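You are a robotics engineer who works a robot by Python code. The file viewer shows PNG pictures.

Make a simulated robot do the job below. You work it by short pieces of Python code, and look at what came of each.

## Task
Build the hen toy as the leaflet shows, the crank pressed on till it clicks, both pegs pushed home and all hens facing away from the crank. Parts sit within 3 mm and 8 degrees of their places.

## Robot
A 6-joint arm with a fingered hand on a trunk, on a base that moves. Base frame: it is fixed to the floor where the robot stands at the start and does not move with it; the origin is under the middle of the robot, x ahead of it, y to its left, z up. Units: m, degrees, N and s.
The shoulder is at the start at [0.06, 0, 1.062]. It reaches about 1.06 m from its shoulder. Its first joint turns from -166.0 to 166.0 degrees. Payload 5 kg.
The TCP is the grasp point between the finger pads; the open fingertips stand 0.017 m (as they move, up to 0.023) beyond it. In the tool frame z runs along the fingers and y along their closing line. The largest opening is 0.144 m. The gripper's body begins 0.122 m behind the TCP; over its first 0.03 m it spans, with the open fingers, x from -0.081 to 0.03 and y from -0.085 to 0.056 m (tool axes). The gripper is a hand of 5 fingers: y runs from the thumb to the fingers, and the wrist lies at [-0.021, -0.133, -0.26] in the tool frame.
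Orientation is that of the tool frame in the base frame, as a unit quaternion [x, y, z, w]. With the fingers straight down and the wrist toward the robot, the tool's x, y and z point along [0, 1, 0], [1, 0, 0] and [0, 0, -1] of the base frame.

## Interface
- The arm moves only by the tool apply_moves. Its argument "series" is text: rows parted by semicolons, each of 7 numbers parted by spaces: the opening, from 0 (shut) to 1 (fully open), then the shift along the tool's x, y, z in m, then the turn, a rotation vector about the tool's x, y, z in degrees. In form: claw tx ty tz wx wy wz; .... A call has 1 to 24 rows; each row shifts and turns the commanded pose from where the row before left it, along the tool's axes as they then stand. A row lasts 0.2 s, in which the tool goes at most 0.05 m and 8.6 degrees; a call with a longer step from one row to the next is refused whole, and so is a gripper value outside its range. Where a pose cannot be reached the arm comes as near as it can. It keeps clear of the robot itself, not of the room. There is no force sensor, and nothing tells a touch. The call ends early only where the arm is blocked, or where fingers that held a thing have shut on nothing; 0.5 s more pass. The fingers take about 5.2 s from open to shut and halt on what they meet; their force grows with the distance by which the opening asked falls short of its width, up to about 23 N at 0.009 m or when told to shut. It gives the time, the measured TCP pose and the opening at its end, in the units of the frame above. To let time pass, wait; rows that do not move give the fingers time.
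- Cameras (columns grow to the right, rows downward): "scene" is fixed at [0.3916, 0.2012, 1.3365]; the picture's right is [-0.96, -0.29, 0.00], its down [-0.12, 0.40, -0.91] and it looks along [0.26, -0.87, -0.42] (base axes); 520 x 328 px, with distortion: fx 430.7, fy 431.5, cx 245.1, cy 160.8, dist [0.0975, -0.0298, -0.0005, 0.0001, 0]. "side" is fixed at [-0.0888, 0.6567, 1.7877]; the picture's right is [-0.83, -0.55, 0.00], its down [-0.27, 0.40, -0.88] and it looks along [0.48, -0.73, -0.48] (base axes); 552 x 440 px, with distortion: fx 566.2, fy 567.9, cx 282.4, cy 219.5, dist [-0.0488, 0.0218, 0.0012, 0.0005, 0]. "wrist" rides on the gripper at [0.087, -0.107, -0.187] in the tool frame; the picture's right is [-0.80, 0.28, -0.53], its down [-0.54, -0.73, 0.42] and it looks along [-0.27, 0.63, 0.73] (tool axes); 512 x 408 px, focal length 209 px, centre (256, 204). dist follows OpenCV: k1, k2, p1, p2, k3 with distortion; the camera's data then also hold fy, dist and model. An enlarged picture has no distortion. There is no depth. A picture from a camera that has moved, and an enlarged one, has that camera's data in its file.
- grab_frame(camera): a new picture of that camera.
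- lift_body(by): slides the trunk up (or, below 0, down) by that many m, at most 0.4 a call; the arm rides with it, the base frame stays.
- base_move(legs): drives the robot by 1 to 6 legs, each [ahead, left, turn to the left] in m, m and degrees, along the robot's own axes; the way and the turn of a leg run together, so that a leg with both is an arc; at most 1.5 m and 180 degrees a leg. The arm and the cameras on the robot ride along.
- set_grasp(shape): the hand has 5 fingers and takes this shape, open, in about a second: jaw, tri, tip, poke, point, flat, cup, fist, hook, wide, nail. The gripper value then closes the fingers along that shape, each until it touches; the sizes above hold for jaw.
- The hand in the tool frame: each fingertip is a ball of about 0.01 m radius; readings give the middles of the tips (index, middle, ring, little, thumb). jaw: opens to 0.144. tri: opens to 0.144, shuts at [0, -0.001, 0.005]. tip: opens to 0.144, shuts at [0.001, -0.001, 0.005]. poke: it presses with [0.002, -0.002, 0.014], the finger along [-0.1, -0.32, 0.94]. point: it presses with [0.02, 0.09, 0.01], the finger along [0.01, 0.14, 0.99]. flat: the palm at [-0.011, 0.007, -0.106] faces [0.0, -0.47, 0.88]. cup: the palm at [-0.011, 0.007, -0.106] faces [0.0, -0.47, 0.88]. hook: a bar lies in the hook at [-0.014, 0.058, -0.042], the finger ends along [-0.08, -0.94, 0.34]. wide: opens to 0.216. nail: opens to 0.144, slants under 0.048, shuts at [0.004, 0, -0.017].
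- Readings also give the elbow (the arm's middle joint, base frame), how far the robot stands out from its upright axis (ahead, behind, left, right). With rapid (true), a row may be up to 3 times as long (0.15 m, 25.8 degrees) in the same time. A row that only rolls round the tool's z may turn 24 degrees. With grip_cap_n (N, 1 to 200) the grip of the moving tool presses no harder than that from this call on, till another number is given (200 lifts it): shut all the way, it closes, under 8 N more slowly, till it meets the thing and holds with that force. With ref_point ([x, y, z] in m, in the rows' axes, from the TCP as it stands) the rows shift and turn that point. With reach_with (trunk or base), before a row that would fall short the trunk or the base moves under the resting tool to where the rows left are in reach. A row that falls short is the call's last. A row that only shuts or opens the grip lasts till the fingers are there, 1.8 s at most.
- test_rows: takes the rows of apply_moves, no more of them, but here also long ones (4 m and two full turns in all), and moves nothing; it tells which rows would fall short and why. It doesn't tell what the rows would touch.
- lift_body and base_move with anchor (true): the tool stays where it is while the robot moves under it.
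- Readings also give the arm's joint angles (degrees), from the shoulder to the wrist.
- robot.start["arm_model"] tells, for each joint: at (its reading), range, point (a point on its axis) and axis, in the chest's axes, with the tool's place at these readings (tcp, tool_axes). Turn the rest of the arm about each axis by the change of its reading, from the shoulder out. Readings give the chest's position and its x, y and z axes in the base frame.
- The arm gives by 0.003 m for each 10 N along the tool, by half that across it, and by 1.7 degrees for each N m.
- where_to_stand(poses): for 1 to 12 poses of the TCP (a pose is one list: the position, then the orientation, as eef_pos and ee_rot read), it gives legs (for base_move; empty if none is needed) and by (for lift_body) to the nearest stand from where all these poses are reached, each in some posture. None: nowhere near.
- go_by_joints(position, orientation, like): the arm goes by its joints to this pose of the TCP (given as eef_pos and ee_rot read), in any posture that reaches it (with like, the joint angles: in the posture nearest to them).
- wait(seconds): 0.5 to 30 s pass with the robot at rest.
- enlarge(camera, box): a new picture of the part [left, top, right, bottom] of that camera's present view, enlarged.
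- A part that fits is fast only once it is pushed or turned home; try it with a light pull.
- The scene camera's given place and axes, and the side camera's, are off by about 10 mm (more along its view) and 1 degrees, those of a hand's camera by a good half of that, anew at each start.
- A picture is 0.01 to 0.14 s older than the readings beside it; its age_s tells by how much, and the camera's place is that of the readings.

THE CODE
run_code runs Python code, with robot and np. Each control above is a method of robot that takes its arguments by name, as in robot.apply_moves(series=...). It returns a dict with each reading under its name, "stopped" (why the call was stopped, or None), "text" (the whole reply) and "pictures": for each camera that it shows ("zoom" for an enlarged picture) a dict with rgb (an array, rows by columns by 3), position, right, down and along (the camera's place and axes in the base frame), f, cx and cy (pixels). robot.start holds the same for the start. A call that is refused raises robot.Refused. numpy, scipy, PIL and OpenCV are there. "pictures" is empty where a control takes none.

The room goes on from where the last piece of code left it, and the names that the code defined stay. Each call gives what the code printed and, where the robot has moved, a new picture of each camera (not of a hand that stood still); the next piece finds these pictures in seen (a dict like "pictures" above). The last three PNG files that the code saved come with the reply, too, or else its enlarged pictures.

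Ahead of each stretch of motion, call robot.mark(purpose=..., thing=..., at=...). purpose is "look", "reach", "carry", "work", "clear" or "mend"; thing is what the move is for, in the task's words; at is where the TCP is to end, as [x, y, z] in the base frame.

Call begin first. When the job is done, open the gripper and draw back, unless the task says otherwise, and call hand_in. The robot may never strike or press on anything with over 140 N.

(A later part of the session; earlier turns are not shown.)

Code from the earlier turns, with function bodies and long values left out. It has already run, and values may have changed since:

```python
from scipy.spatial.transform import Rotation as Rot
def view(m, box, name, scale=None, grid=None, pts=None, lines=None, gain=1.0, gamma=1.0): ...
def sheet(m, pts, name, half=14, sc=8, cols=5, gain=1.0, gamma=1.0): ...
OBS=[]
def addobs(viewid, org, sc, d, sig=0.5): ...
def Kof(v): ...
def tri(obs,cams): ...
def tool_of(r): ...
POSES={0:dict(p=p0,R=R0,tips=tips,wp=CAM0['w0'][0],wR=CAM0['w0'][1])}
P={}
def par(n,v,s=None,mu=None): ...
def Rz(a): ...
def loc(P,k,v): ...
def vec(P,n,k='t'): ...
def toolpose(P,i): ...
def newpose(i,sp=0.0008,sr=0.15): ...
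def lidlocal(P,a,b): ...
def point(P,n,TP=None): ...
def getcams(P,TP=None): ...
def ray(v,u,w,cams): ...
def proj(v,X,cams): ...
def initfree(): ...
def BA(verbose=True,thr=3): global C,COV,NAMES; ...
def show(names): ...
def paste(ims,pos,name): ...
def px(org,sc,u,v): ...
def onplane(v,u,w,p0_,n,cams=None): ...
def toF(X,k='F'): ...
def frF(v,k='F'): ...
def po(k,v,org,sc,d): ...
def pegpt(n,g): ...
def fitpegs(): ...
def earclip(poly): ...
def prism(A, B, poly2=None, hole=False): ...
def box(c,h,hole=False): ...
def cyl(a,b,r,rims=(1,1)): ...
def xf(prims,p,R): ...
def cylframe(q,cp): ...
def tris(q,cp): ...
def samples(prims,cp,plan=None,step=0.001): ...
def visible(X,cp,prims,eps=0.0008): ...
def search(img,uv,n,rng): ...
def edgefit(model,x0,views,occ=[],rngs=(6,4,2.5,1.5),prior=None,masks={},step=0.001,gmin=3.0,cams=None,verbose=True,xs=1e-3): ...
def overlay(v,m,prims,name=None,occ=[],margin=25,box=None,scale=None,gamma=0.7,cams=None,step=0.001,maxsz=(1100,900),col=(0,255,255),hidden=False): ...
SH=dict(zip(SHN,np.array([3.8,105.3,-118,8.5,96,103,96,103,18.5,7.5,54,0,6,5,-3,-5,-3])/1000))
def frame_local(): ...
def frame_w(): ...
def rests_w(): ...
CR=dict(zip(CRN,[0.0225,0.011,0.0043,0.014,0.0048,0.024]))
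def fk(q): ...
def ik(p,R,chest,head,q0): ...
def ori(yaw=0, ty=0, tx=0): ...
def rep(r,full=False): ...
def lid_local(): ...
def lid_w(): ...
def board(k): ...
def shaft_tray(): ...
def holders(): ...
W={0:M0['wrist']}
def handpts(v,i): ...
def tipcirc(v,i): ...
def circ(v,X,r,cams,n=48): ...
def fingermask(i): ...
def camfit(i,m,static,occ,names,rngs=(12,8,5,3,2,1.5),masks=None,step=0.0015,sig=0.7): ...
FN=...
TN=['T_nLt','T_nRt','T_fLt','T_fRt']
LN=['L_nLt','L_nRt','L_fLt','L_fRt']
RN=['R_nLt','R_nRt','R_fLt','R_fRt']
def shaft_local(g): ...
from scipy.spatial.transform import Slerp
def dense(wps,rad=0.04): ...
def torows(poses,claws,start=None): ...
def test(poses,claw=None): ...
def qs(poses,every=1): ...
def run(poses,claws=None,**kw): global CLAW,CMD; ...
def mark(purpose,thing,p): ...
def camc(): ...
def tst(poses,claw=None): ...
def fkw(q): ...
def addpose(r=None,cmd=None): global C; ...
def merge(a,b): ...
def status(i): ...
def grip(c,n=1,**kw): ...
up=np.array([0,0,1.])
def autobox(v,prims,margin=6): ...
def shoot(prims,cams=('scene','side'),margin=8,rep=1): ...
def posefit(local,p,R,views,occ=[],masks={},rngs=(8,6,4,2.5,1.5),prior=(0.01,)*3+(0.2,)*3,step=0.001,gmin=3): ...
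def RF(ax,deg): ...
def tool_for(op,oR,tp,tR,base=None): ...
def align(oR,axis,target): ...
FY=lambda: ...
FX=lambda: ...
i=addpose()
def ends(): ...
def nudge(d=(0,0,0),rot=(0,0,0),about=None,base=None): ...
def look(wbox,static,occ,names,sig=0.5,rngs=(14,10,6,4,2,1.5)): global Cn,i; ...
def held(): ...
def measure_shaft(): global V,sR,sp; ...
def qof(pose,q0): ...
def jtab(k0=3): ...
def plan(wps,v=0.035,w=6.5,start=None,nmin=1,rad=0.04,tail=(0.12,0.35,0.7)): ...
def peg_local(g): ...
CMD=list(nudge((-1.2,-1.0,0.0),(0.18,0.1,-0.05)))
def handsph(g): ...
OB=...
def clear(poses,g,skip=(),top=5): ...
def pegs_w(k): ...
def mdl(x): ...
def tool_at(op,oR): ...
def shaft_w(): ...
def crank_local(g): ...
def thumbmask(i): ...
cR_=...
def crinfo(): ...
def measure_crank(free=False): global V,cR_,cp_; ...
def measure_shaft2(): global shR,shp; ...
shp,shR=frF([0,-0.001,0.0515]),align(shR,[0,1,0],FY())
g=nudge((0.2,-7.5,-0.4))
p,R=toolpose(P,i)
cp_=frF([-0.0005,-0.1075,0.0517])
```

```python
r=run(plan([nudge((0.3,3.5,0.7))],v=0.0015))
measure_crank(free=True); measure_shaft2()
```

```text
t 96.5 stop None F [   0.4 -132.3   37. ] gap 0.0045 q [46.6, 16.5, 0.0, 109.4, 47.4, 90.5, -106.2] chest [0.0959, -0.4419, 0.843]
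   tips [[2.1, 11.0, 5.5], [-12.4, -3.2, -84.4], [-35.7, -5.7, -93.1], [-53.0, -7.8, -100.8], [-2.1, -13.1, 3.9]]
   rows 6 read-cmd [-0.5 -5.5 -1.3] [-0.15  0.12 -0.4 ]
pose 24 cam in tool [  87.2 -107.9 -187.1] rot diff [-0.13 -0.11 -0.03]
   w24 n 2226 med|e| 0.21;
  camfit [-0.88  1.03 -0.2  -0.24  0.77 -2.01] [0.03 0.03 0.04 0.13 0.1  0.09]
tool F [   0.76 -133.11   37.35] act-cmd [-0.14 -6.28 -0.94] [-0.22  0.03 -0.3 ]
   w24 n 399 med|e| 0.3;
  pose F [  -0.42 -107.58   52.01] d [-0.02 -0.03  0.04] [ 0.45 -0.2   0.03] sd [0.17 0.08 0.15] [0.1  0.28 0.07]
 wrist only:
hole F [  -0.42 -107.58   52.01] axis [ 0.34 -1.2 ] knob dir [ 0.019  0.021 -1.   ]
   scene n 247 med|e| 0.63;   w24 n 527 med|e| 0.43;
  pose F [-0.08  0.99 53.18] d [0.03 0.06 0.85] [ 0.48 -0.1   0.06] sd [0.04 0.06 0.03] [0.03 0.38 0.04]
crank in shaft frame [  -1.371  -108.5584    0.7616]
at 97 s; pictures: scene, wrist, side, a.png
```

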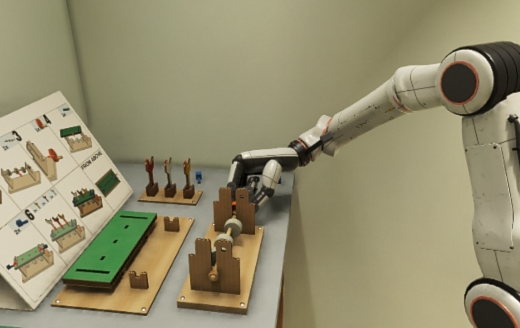

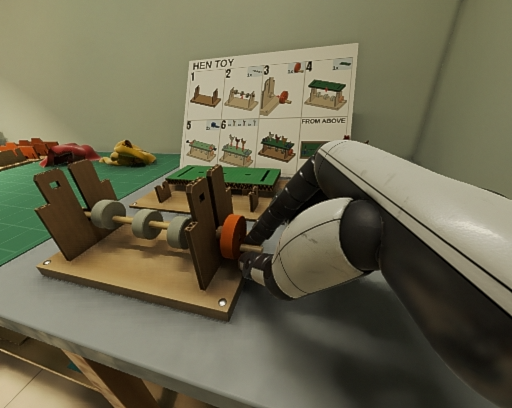

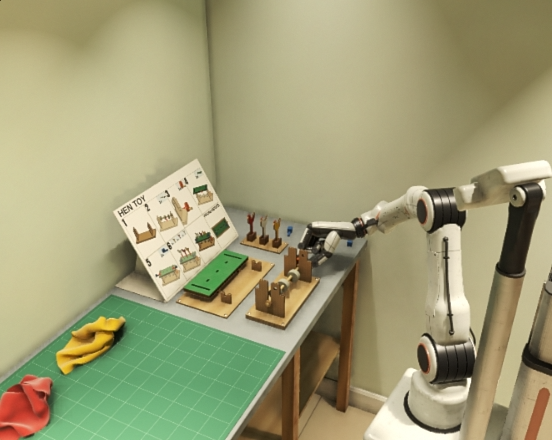

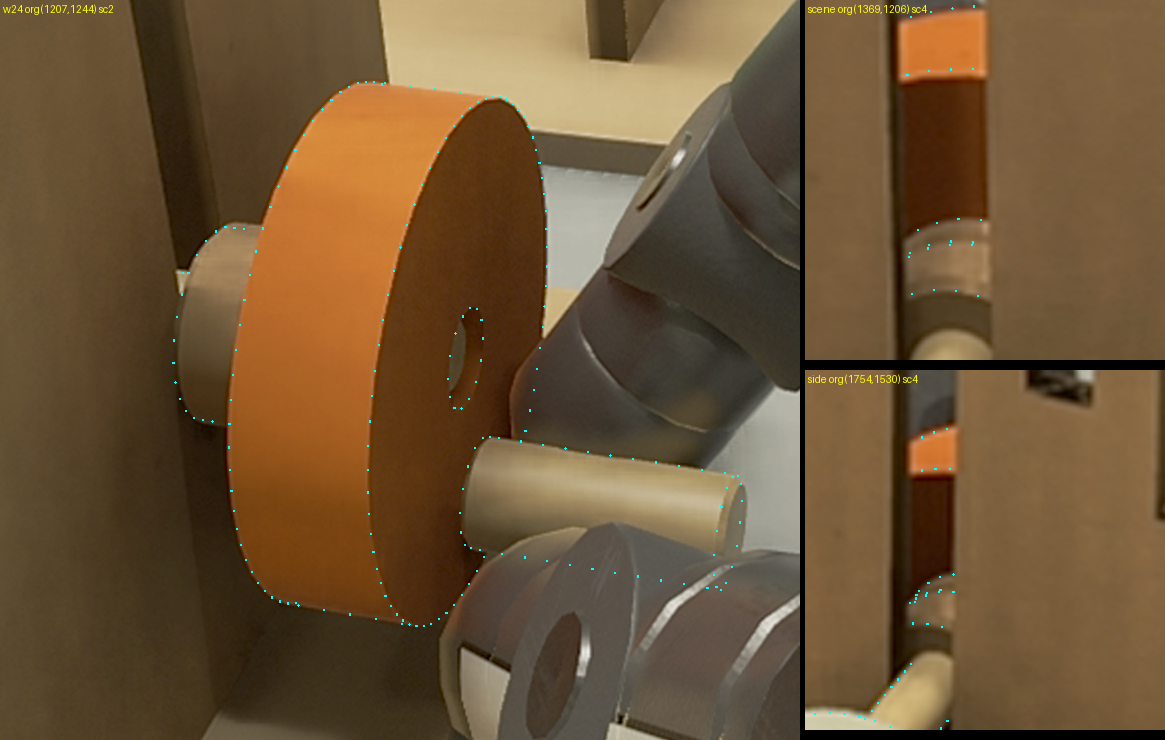

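```python
r=run(plan([nudge((-0.6,-10.7,-0.6))],v=0.0025))
shp,shR=frF([0,-0.001,0.0515]),align(shR,[0,1,0],FY()); cp_=frF([-0.0003,-0.1093,0.0517])
measure_crank(free=True); measure_shaft2()
```

```text
t 98.5 stop None F [   0.4 -138.    38.3] gap 0.005 q [47.0, 17.6, 0.0, 108.1, 46.6, 91.4, -106.3] chest [0.097, -0.4416, 0.8429]
   tips [[2.1, 11.0, 5.5], [-12.4, -3.2, -84.4], [-35.7, -5.7, -93.1], [-53.0, -7.8, -100.8], [0.4, -14.8, 4.1]]
   rows 8 read-cmd [ 0.1 -0.5  0.6] [-0.08  0.05 -0.04]
pose 25 cam in tool [  85.8 -107.8 -186. ] rot diff [-0.05  0.12  0.12]
   w25 n 2302 med|e| 0.22;
  camfit [-0.79 -0.03  0.59 -1.19  1.41 -0.34] [0.03 0.03 0.04 0.13 0.1  0.09]
tool F [   1.13 -137.91   37.09] act-cmd [ 0.84 -0.39 -0.59] [-0.04  0.02  0.04]
   w25 n 409 med|e| 0.26;
  pose F [   0.   -109.53   52.13] d [ 0.3  -0.23  0.43] [-1.14  1.05 -0.21] sd [0.17 0.08 0.14] [0.09 0.27 0.07]
 wrist only:
hole F [   0.   -109.53   52.13] axis [ 0.12 -0.06] knob dir [ 0.001  0.001 -1.   ]
   scene n 247 med|e| 0.71;   w25 n 529 med|e| 0.42;
  pose F [ 0.48 -0.99 51.64] d [0.48 0.01 0.14] [0.18 0.78 0.32] sd [0.04 0.06 0.03] [0.03 0.39 0.04]
crank in shaft frame [  -1.2261 -108.5288    0.6019]
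at 98 s; pictures: scene, wrist, side, a.png
```

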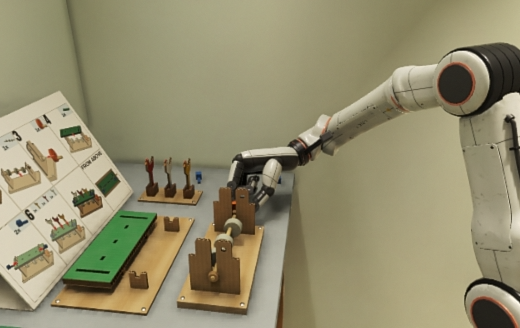

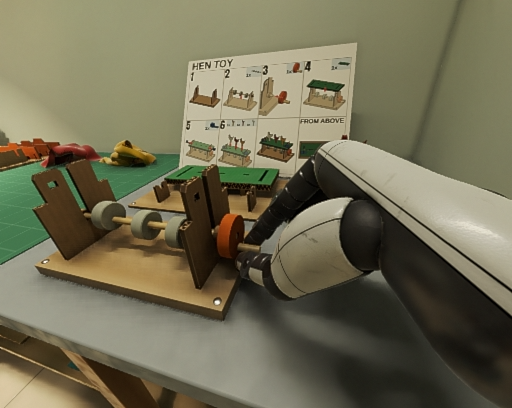

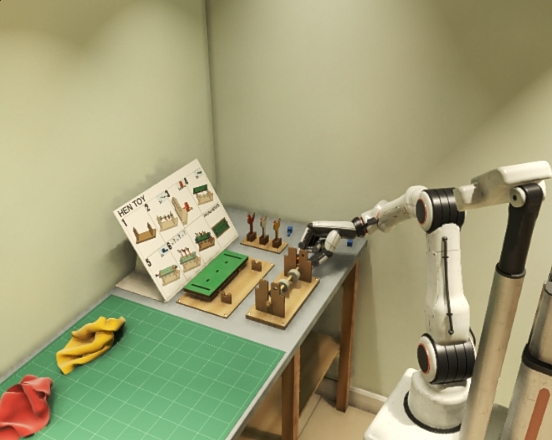

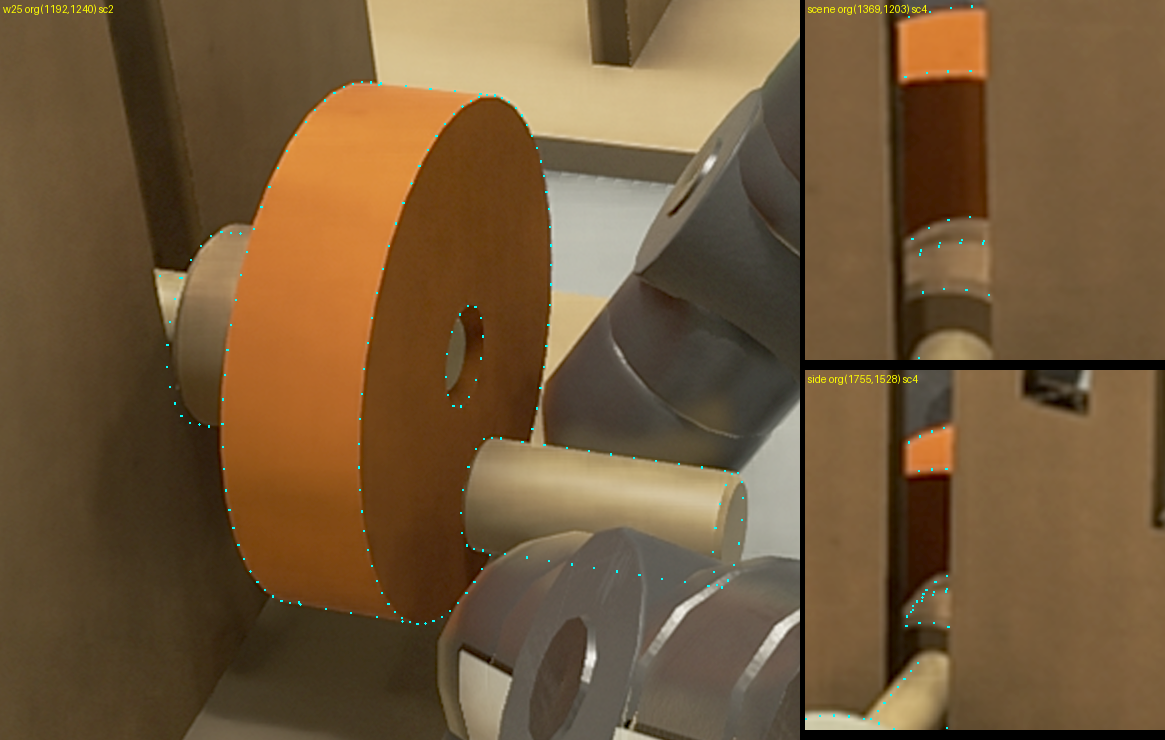

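```python
OB['crank']=([-.023,-.1215,.028],[.023,-.108,.075]); OB['knob']=([-.005,-.145,.031],[.005,-.12,.041])
mid=Slerp([0,1],Rot.from_matrix([CMD[1],ori()]))
lp,lR=frF([0,0,P['Lz']],'L'),Rz(P['La']); print(toF(lp))
w1=nudge((0,-9,12)); w2=nudge((5,-14,70))
poses=plan([(*w1,0.006),(*w2,0.03),(frF([0.12,-0.10,0.18]),mid(0.55).as_matrix(),0.06),(lp+0.085*up-0.01*FX(),ori())],v=0.03,w=6)
print(len(poses)); print(qs(poses,2)); print(clear(poses,0.03,top=8)); print(clear(poses[-1:],0.144)); s=tst(poses); print(s)
```

```text
[0.2254 0.0001 0.0336]
15
[[  47.   18.  107.   46.   92. -106.    0.]
 [  47.   15.  103.   43.   95. -100.    0.]
 [  41.   11.   98.   41.   86.  -89.    0.]
 [  32.   10.   90.   34.   76.  -74.    0.]
 [  21.   11.   83.   21.   68.  -58.    0.]
 [  12.   14.   79.    9.   61.  -44.    0.]
 [   4.   18.   75.   -4.   59.  -33.    0.]
 [   2.   20.   73.   -8.   59.  -30.    0.]]
crank 6 (thumb,row0); knob 6 (thumb,row0); base 13 (thumb,row0); stub 14 (thumb,row0); tab2 21 (thumb,row5); table 23 (thumb,row0); W2 33 (thumb,row0); wall 39 (wrist,row2)
leaflet 42 (index,row0); lid 74 (index,row0); table 103 (thumb,row0); base 112 (thumb,row0); W1 116 (thumb,row0)
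every row is in reach
at 98 s; pictures: scene, wrist, side
```

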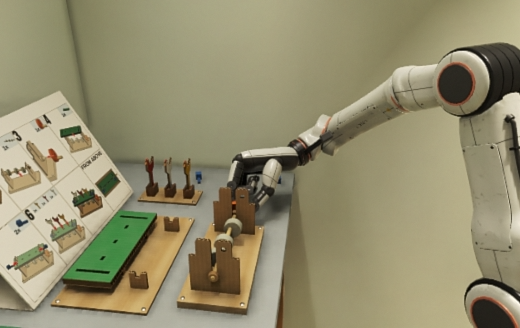

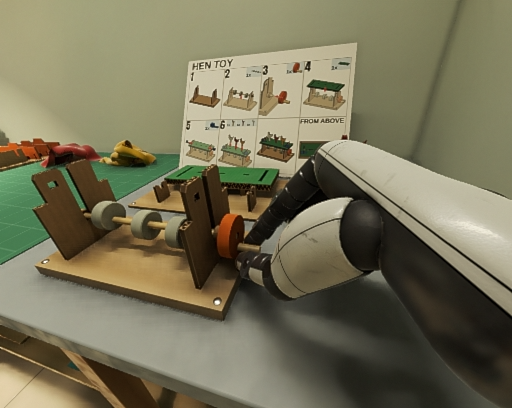

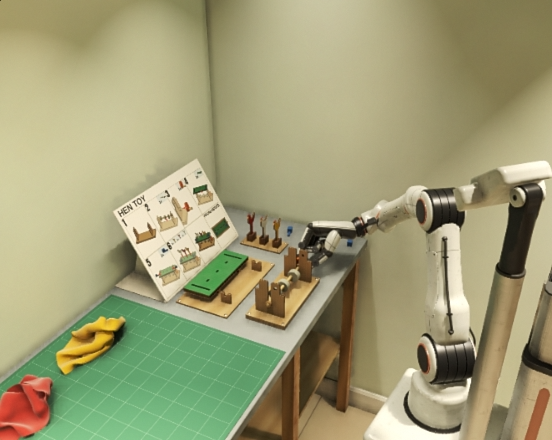

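```python
mark('clear','crank',w2[0])
r=grip(0.026/0.144)
mark('reach','lid',lp-0.002*up)
r=run(poses,[0.026/0.144]*7+[1.0]*8)
r=robot.set_grasp(shape='tri'); rep(r); CLAW=1.0
def crank_w(): return xf(crank_local(CR),cp_,cR_)
look([20,120,330,408],frame_w()+board('T')+lid_w()+board('R'),shaft_w()+rests_w()+holders()+crank_w(),FN+TN+LN+RN)
V=shoot(lid_w()); V[f'w{i}']=W[i]
lp,lR=posefit(lid_local(),lp,lR,V,masks={f'w{i}':fingermask(i)},occ=rests_w(),step=0.002)
overlay(f'w{i}',W[i],lid_w()+board('T'),'a.png',step=0.003,box=[120,720,1980,2448])
```

```text
t 100.2 stop None F [   0.5 -138.2   38.3] gap 0.0257 q [47.0, 17.6, 0.0, 108.1, 46.7, 91.4, -106.3] chest [0.097, -0.4417, 0.8429]
   tips [[0.3, 24.0, 6.1], [-11.9, -5.4, -67.5], [-35.3, -8.9, -79.4], [-50.5, -11.8, -87.9], [0.0, -24.2, 3.7]]
   rows 1 read-cmd [ 0.2 -0.7  0.6] [-0.01 -0.03 -0.06]
t 104.4 stop None F [214.5  -1.1 118.8] gap 0.1307 q [3.2, 19.9, 0.0, 73.2, -7.0, 59.3, -30.5] chest [0.0958, -0.4404, 0.8435]
   tips [[-0.3, 81.3, 4.1], [-12.8, -5.2, -66.3], [-35.8, -10.2, -78.2], [-52.1, -12.1, -87.9], [0.0, -82.0, 2.4]]
   rows 15 read-cmd [-0.9 -1.2  0.2] [0.17 0.15 0.16]
t 105.5 stop None F [214.6  -1.1 118.6] gap 0.1344 q [3.2, 19.9, 0.0, 73.1, -7.0, 59.4, -30.5] chest [0.0958, -0.4404, 0.8435]
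   tips [[12.2, 81.7, 5.4], [-13.1, 78.0, 5.9], [-35.8, -10.2, -78.2], [-52.1, -12.1, -87.9], [0.4, -83.3, 2.4]]
pose 26 cam in tool [  87.2 -107.1 -186.1] rot diff [-0.07 -0.06 -0.12]
   w26 n 1172 med|e| 0.28;
  camfit [-1.1  -0.5  -0.55 -1.23 -1.94  0.68] [0.14 0.09 0.04 0.25 0.46 0.09]
tool F [215.31  -0.6  118.44] act-cmd [-0.13 -0.69 -0.15] [0.22 0.23 0.15]
   scene n 664 med|e| 0.28;   side n 663 med|e| 0.17;   w26 n 414 med|e| 0.39;
  pose F [225.43   0.11  33.65] d [-0.01  0.01  0.06] [ 0.02 -0.18 -0.01] sd [0.02 0.03 0.03] [0.02 0.04 0.02]
at 124 s; pictures: scene, wrist, side, a.png
```

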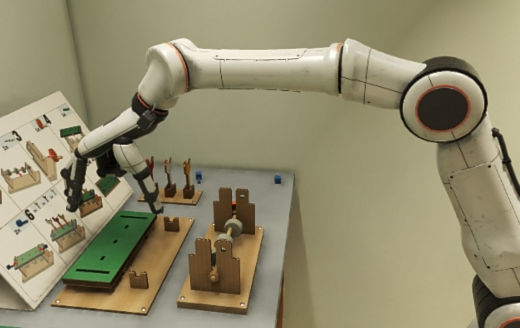

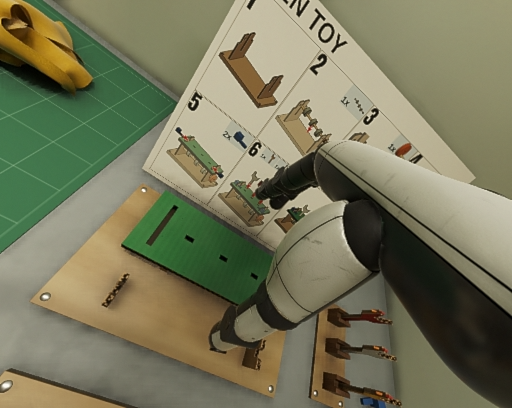

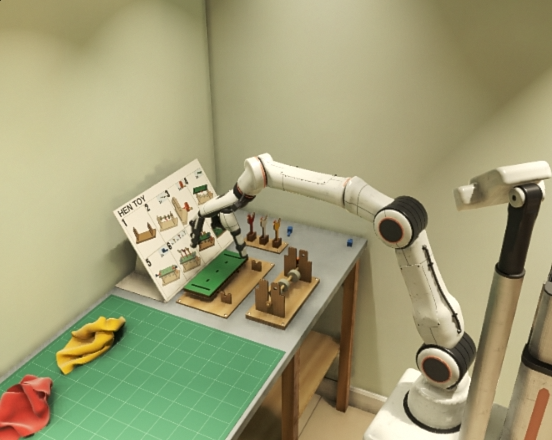

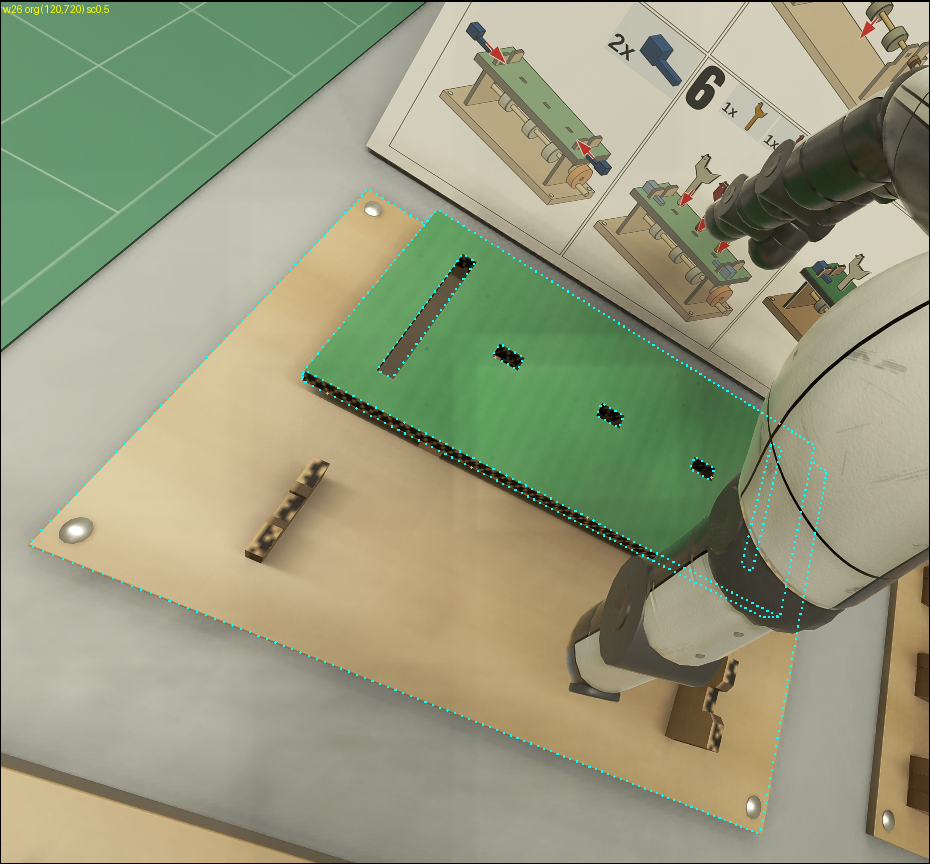

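```python
Rg=ori(np.degrees(P['La']-P['Fa'])-0.1,1.5,-0.2); pg=lp-0.0068*up-Rg@[-0.0005,-0.0007,0.0042]
poses=plan([(pg+0.04*up,Rg,0.02),(pg,Rg)],v=0.012); print(len(poses),clear(poses,np.linspace(0.144,0.10,len(poses)))); s=tst(poses); assert s.startswith('every')
r=run(poses,0.101/0.144)
look([40,110,330,380],board('T')+lid_w(),rests_w(),TN+LN)
p,R=toolpose(P,i); print('tips in lid frame',((p+POSES[i]['tips'][[0,1,4]]@R.T-lp)@lR*1000).round(1))
V=shoot(lid_w(),('scene',),margin=15); overlay('scene',V['scene'],lid_w(),'a.png',step=0.003,margin=60)
```

```text
11 lid 4 (thumb,row10); leaflet 9 (index,row9); table 13 (thumb,row10); base 85 (thumb,row8); tab1 109 (cam,row10)
t 128.9 stop None F [227.   -0.6  31. ] gap 0.1006 q [2.7, 21.7, 0.0, 83.3, -1.0, 43.4, -27.9] chest [0.0959, -0.4404, 0.8435]
   tips [[12.8, 60.7, 6.7], [-11.7, 60.6, 4.5], [-35.8, -10.2, -78.2], [-52.1, -12.1, -87.9], [-0.1, -61.8, 4.0]]
   rows 11 read-cmd [ 1.  -1.2 -0. ] [-0.31 -0.01  0.03]
pose 27 cam in tool [  87.7 -108.6 -188.3] rot diff [ 0.05  0.19 -0.06]
   w27 n 544 med|e| 0.35;
  camfit [ -5.56  -0.95  -0.31   0.73 -21.89  -0.27] [0.11 0.1  0.05 0.4  0.51 0.26]
tool F [227.69   0.43  29.19] act-cmd [ 1.67 -0.19 -1.88] [-0.14  1.33  0.02]
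tips in lid frame [[ 63.   13.  -11.3]
 [ 62.8 -11.5  -8.9]
 [-59.6   0.3  -8.5]]
at 129 s; pictures: scene, wrist, side, a.png
```

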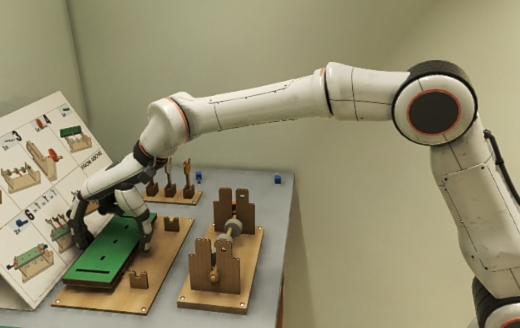

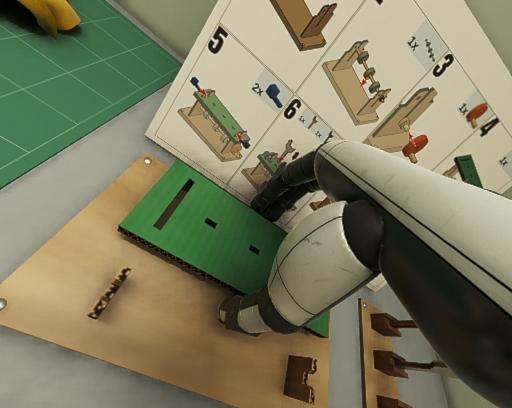

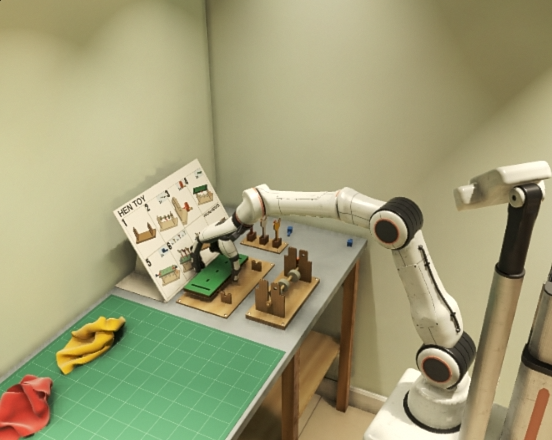

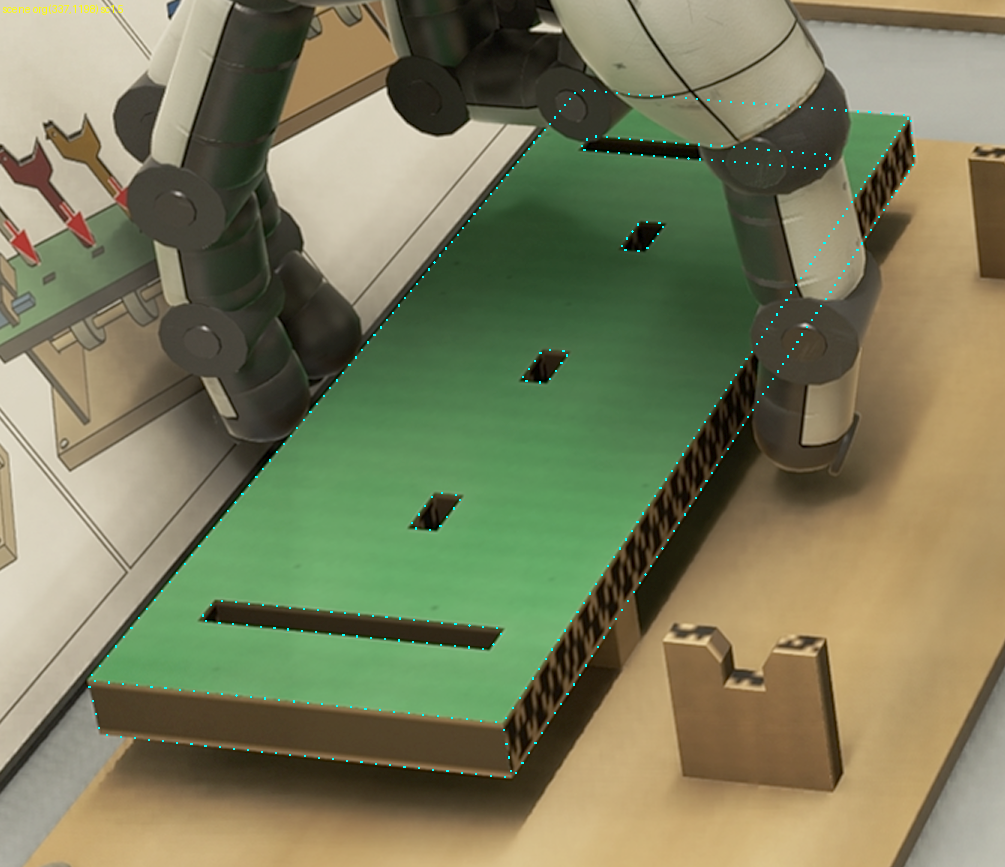

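```python
OBS[:]=[o for o in OBS if o[0] not in('w27',)]
r=run([nudge((-0.8,0,0))]*1+[nudge((-0.8,0,0))]*2,0.0,grip_cap_n=15)
V=shoot(lid_w(),margin=15)
lp,lR=posefit(lid_local(),lp,lR,V,occ=rests_w(),step=0.002)
overlay('scene',V['scene'],xf(lid_local(),lp,lR),'a.png',step=0.003,margin=60)
```

```text
t 130.8 stop None F [226.5  -0.6  30.5] gap 0.0815 q [2.7, 21.5, 0.0, 83.5, -1.0, 43.4, -27.9] chest [0.0959, -0.4404, 0.8435]
   tips [[12.4, 50.7, 5.6], [-11.8, 50.4, 6.5], [-35.1, -9.4, -88.8], [-51.7, -9.0, -97.3], [-0.1, -53.9, 3.7]]
   rows 3 read-cmd [ 1.3 -1.3 -0.5] [-0.31 -0.01  0.03]
   scene n 575 med|e| 0.23;   side n 571 med|e| 0.28;
  pose F [225.65  -0.51  33.09] d [ 0.22 -0.61 -0.56] [-0.06 -0.22  0.11] sd [0.23 0.39 0.3 ] [0.03 0.06 0.03]
at 131 s; pictures: scene, wrist, side, a.png
```

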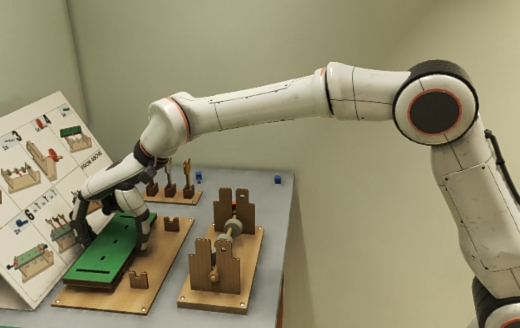

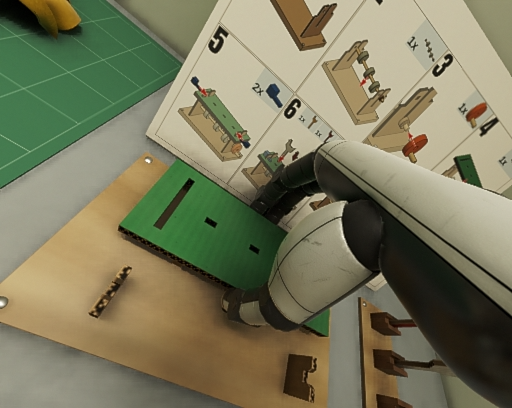

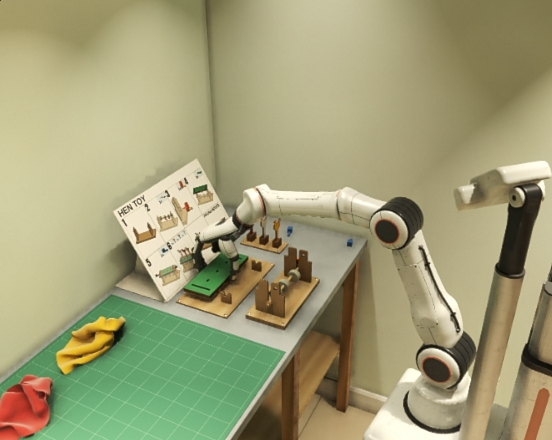

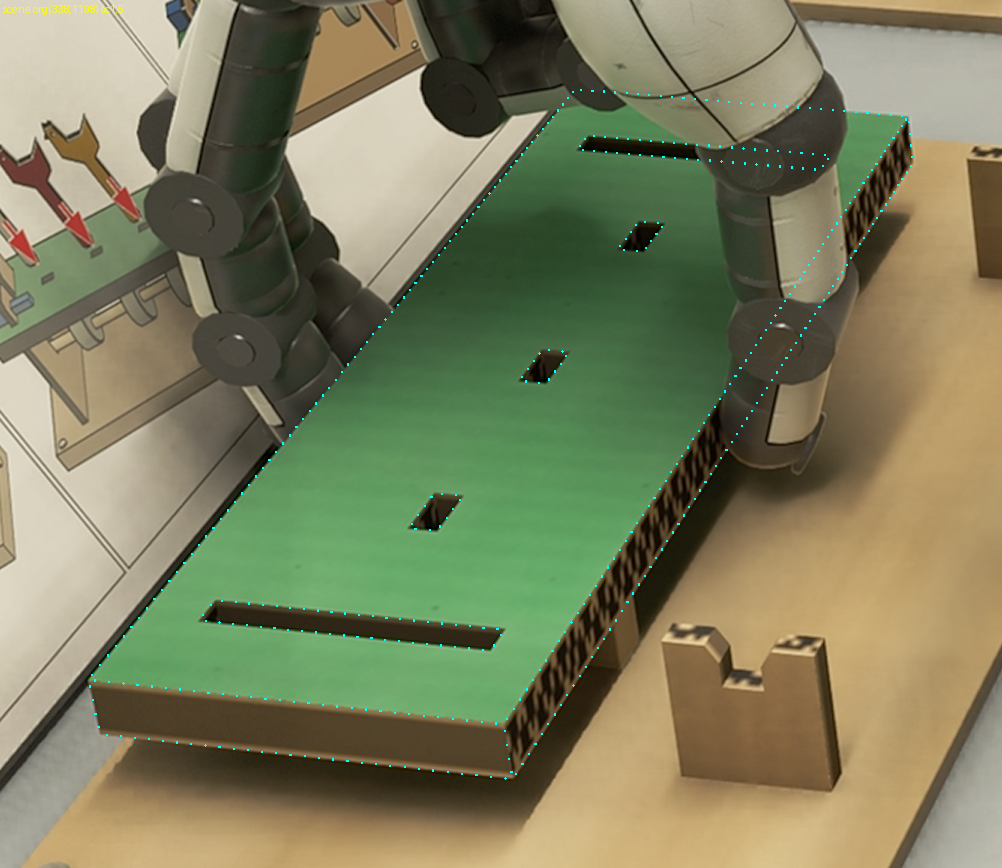

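```python
lp=frF([0.2257,0,0.03365]); p,R=CMD[0]+Rz(P['Fa'])@[0.0017,-0.0007,-0.0005],CMD[1]; inh=(R.T@(lp-p),R.T@lR)
RFa=Rz(P['Fa'])
g=tool_at(frF([0,0,0.1445]),RFa); mark('carry','lid',tool_at(frF([0,0,0.1012]),RFa)[0])
poses=plan([(CMD[0]+0.03*up,CMD[1],0.015),(*tool_at(frF([0.17,0,0.172]),RFa),0.06),(*tool_at(frF([0,0,0.172]),RFa),0.014),g],v=0.024,tail=(0.06,0.15,0.3,0.5,0.75)); print(len(poses),qs(poses,4)); s=tst(poses); print(s); assert s.startswith('every')
r=run(poses)
def measure_lid(free=False,pic=True):
    global lp,lR,V
    look([40,130,330,400],frame_w()+board('T'),lambda:shaft_w()+rests_w()+crank_w()+xf(lid_local(),*((lp,lR) if free else held())),FN+TN)
    v=f'w{i}'
    if not free: lp,lR=held()
    V=shoot(xf(lid_local(),lp,lR),margin=12); V[v]=W[i]
    lp,lR=posefit(lid_local(),lp,lR,V,masks={v:fingermask(i)},occ=frame_w(),step=0.0015,rngs=(12,8,5,3,2,1.5))
    print('rot',np.degrees(Rot.from_matrix(RFa.T@lR).as_rotvec()).round(2))
    for s in(1,-1): print('slot bottom ends',[(toF(lp+lR@[a*0.028,s*P['LSy'],-P['Lt']])*1000-[a*28,s*P['wy']*1000,0]).round(2).tolist() for a in(1,-1)])
    c=proj(v,lp+lR@[0,0.085,0],C)
    overlay(v,W[i],xf(lid_local(),lp,lR)+frame_w(),'a.png',step=0.003,box=[c[0]-400,c[1]-300,c[0]+500,c[1]+500])
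    overlay('scene',V['scene'],xf(lid_local(),lp,lR)+frame_w()[1:],'b.png',step=0.003,box=np.array(autobox('scene',xf(lid_local(),lp,lR),10))*6)
measure_lid()
```

```text
19 [[  2.  21.  83.  -1.  44. -28.   0.]
 [  3.  16.  80.  -5.  55. -30.   0.]
 [  4.   5.  86.  -7.  61. -32.   0.]
 [  7.  -9. 101.  -4.  61. -36.   0.]
 [  9. -15. 109.  -2.  58. -38.   0.]]
every row is in reach
t 135.6 stop None F [  1.6  -0.3 140.4] gap 0.0811 q [9.6, -15.2, 0.0, 110.0, -1.2, 57.4, -38.5] chest [0.0964, -0.4399, 0.8422]
   tips [[11.5, 50.1, 5.0], [-11.8, 50.4, 6.5], [-34.4, -5.8, -93.5], [-51.6, -7.8, -99.4], [-0.1, -53.9, 3.7]]
   rows 19 read-cmd [ 0.4 -0.2 -1. ] [ 0.16 -0.12  0.04]
pose 28 cam in tool [  87.5 -107.8 -190.2] rot diff [-0.02  0.07  0.04]
   w28 n 800 med|e| 0.2;
  camfit [-0.38  1.06  0.76 -1.56 -0.49 -0.08] [0.1  0.11 0.13 0.35 0.36 0.13]
tool F [  1.37  -0.85 141.08] act-cmd [ 0.17 -0.77 -0.33] [ 0.24 -0.07  0.07]
   scene n 761 med|e| 0.25;   side n 724 med|e| 0.31;   w28 n 440 med|e| 0.37;
  pose F [  0.26  -0.89 143.88] d [ 0.1  -0.1  -0.29] [ 1.09 -0.04  0.02] sd [0.02 0.02 0.02] [0.01 0.04 0.01]
rot [ 1.33 -0.11  0.09]
slot bottom ends [[0.15, -0.57, 132.47], [0.15, -0.65, 132.37]]
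slot bottom ends [[0.43, -0.49, 128.18], [0.43, -0.57, 128.08]]
at 136 s; pictures: scene, wrist, side, a.png, b.png
```

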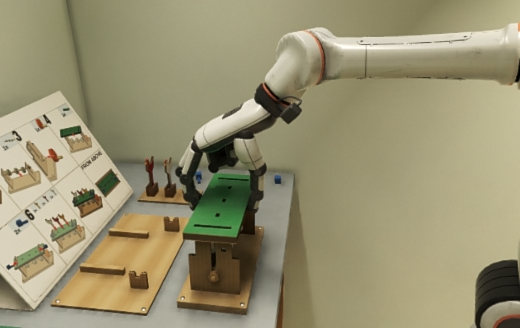

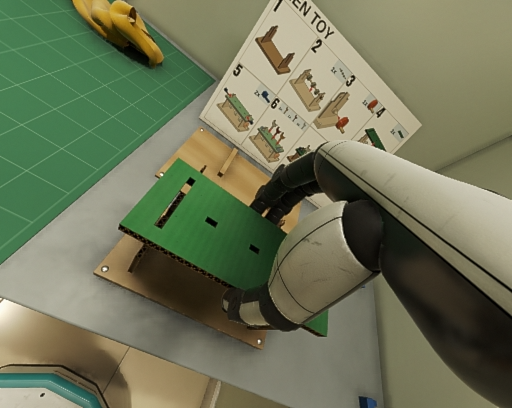

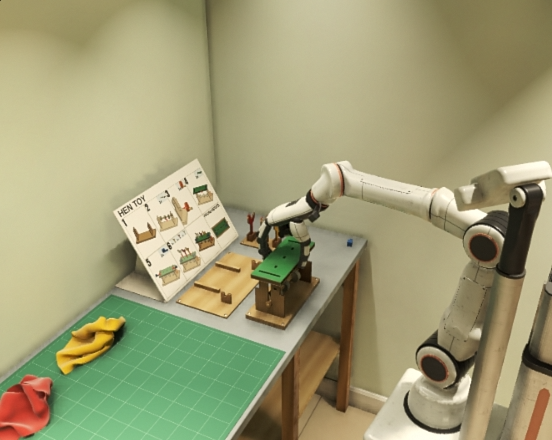

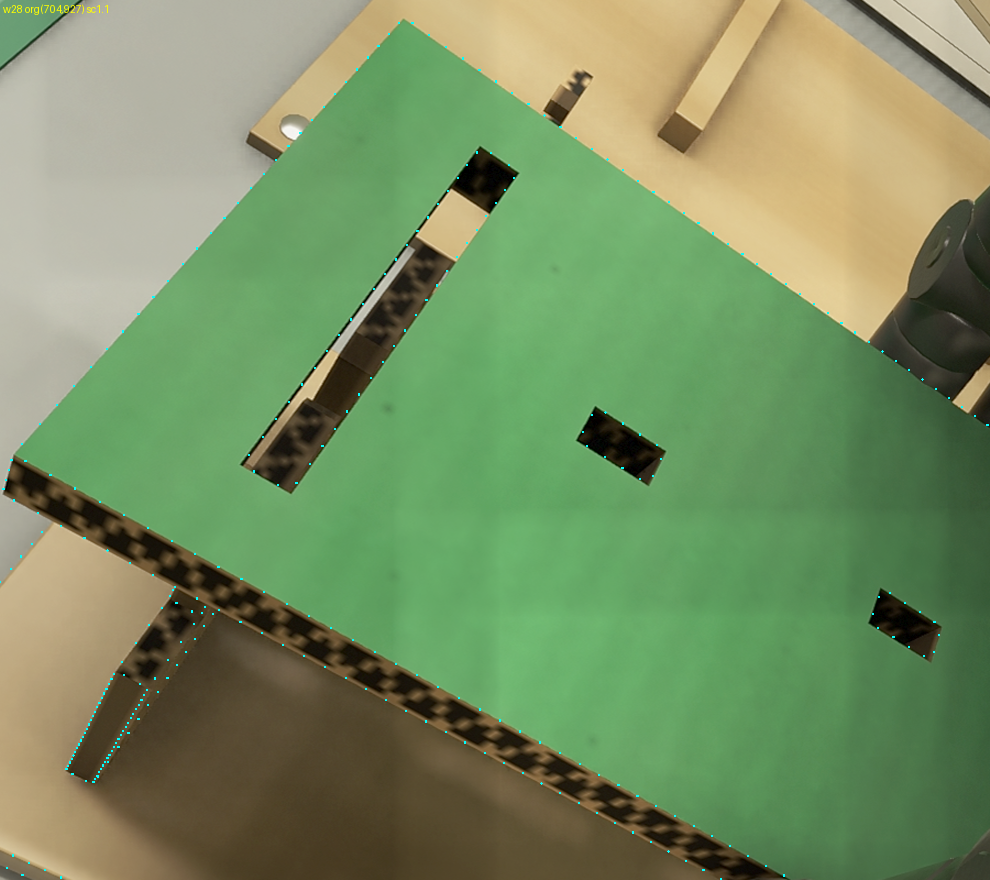

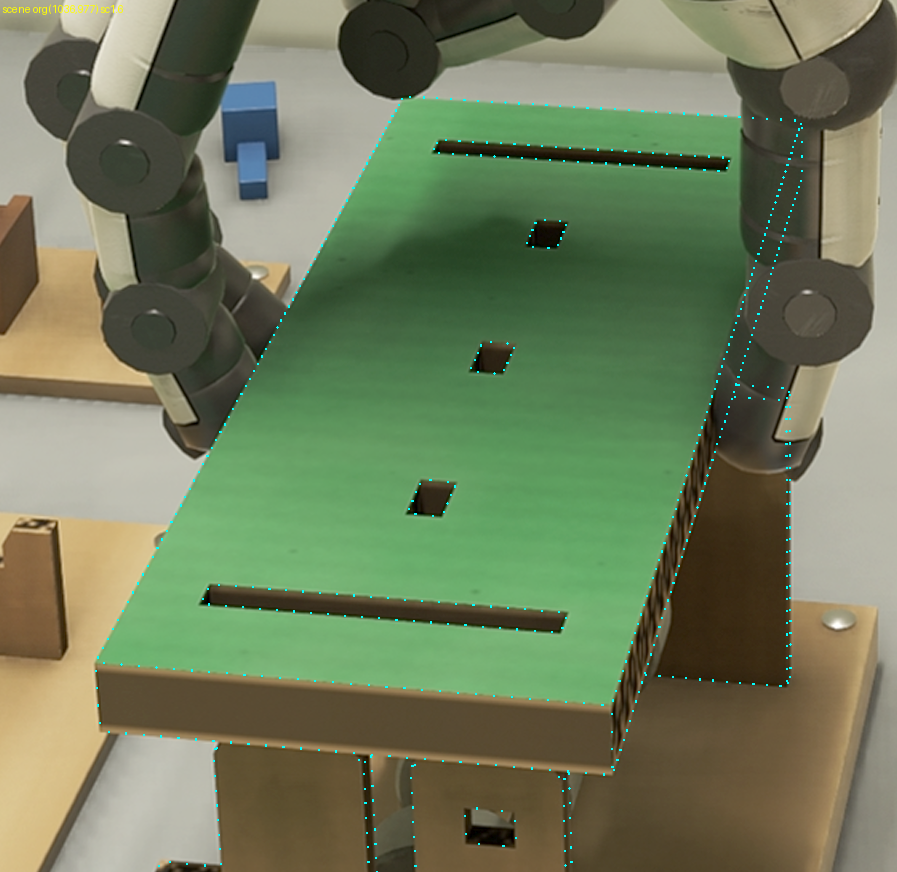

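```python
p,R=toolpose(P,i); inh=(R.T@(lp-p),R.T@lR)
g=tool_for(lp,lR,frF([0,-0.0003,0.1228+P['Lt']]),RFa)
r=run(plan([g],v=0.003,w=0.5))
measure_lid()
```

```text
t 137.2 stop None F [  1.1  -0.6 131.9] gap 0.0811 q [8.8, -15.6, 0.0, 111.4, -2.2, 55.5, -37.1] chest [0.0964, -0.4399, 0.8422]
   tips [[11.5, 50.1, 5.0], [-11.8, 50.4, 6.5], [-34.4, -5.8, -93.5], [-51.6, -7.8, -99.4], [-0.1, -53.9, 3.7]]
   rows 6 read-cmd [ 0.2 -1.1 -2. ] [ 0.11 -0.2   0.12]
pose 29 cam in tool [  86.6 -106.4 -189. ] rot diff [0.19 0.09 0.  ]
   w29 n 812 med|e| 0.23;
  camfit [ 0.5  -0.95  0.35  0.96  1.32  0.75] [0.1  0.11 0.14 0.37 0.38 0.12]
tool F [  1.09   0.08 132.71] act-cmd [ 0.15 -0.37 -1.21] [ 0.15 -0.24  0.08]
   scene n 756 med|e| 0.28;   side n 706 med|e| 0.2;   w29 n 365 med|e| 0.21;
  pose F [ -0.18  -0.01 135.95] d [-0.15 -0.13  0.45] [ 0.26 -0.03  0.07] sd [0.02 0.01 0.02] [0.01 0.04 0.01]
rot [ 0.16 -0.2   0.08]
slot bottom ends [[-0.25, 0.05, 122.7], [-0.25, -0.03, 122.5]]
slot bottom ends [[-0.0, 0.08, 122.18], [-0.0, 0.0, 121.98]]
at 137 s; pictures: scene, wrist, side, a.png, b.png
```

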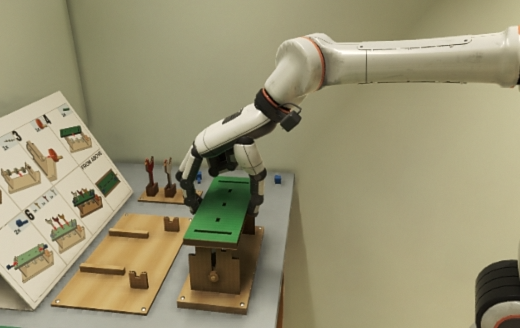

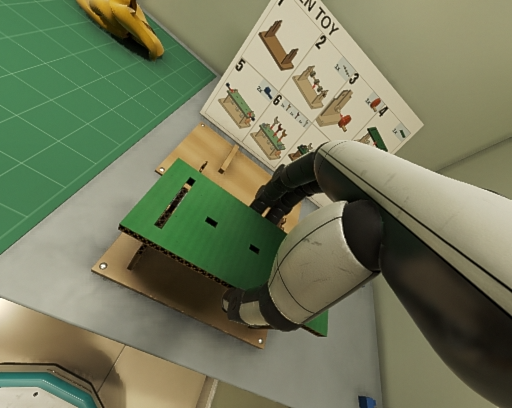

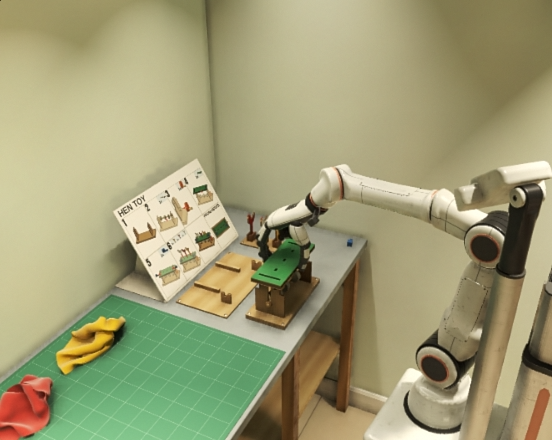

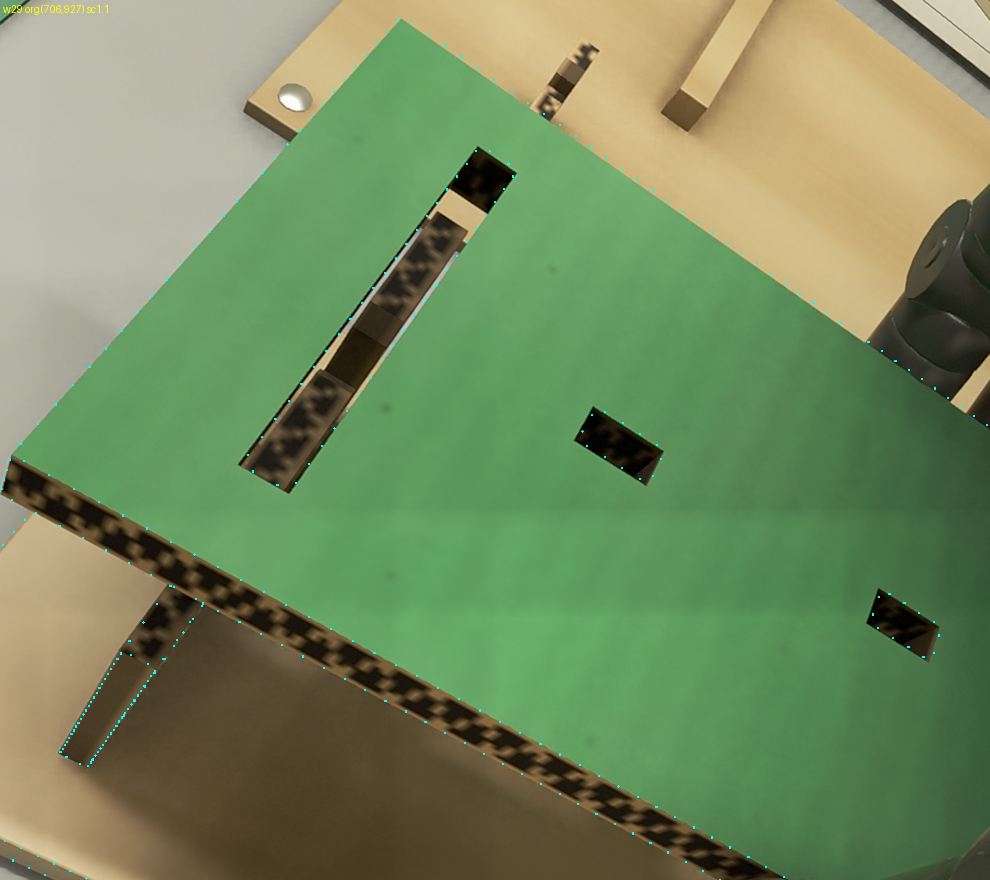

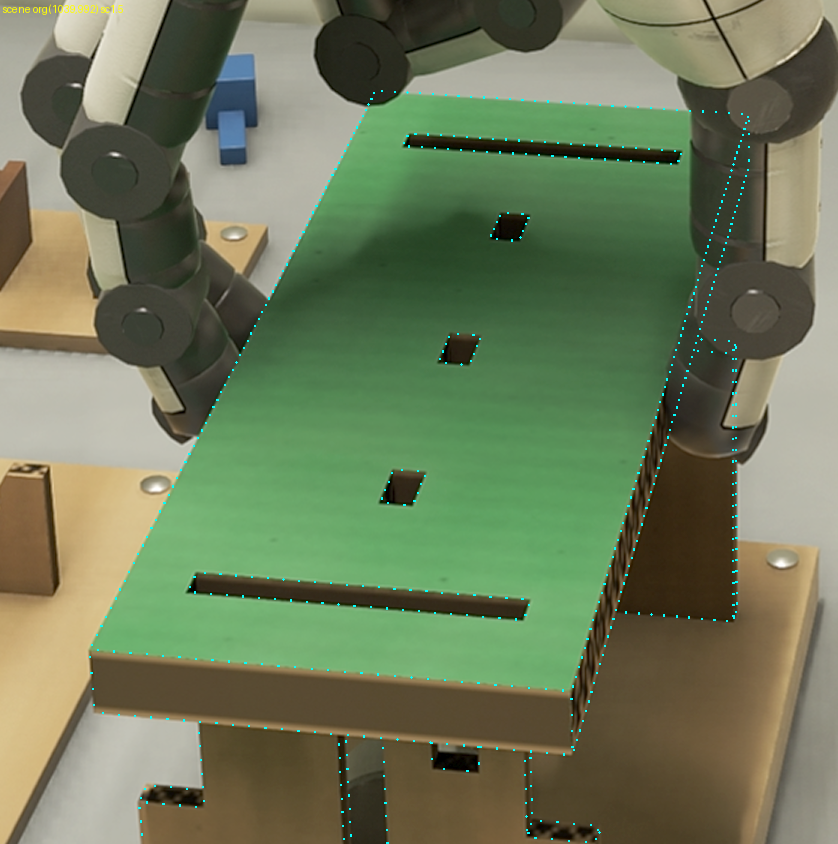

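```python
p,R=toolpose(P,i); inh=(R.T@(lp-p),R.T@lR)
r=run(plan([nudge((0.1,0,-7))],v=0.002))
measure_lid()
```

```text
t 138.9 stop None F [  1.3  -0.8 126.1] gap 0.0811 q [8.7, -15.5, 0.0, 112.3, -1.8, 54.3, -36.9] chest [0.0964, -0.4399, 0.8422]
   tips [[11.5, 50.1, 5.0], [-11.8, 50.4, 6.5], [-34.4, -5.8, -93.5], [-51.6, -7.8, -99.4], [-0.1, -53.9, 3.7]]
   rows 7 read-cmd [ 0.2 -1.2 -0.8] [ 0.11 -0.2   0.12]
pose 30 cam in tool [  88.2 -107.4 -187.4] rot diff [0.11 0.03 0.01]
   w30 n 799 med|e| 0.24;
  camfit [-0.13 -0.77  0.6   0.42  1.02  0.84] [0.1  0.11 0.13 0.38 0.38 0.12]
tool F [  1.42   0.49 125.8 ] act-cmd [ 0.38  0.04 -1.12] [ 0.13 -0.25  0.07]
   scene n 741 med|e| 0.38;   side n 703 med|e| 0.23;   w30 n 362 med|e| 0.33;
  pose F [  0.2    0.4  129.02] d [ 0.05  0.   -0.02] [ 0.01 -0.06  0.01] sd [0.02 0.01 0.02] [0.01 0.04 0.01]
rot [ 0.16 -0.28  0.09]
slot bottom ends [[0.12, 0.47, 115.81], [0.12, 0.38, 115.54]]
slot bottom ends [[0.42, 0.5, 115.29], [0.42, 0.41, 115.01]]
at 139 s; pictures: scene, wrist, side, a.png, b.png
```

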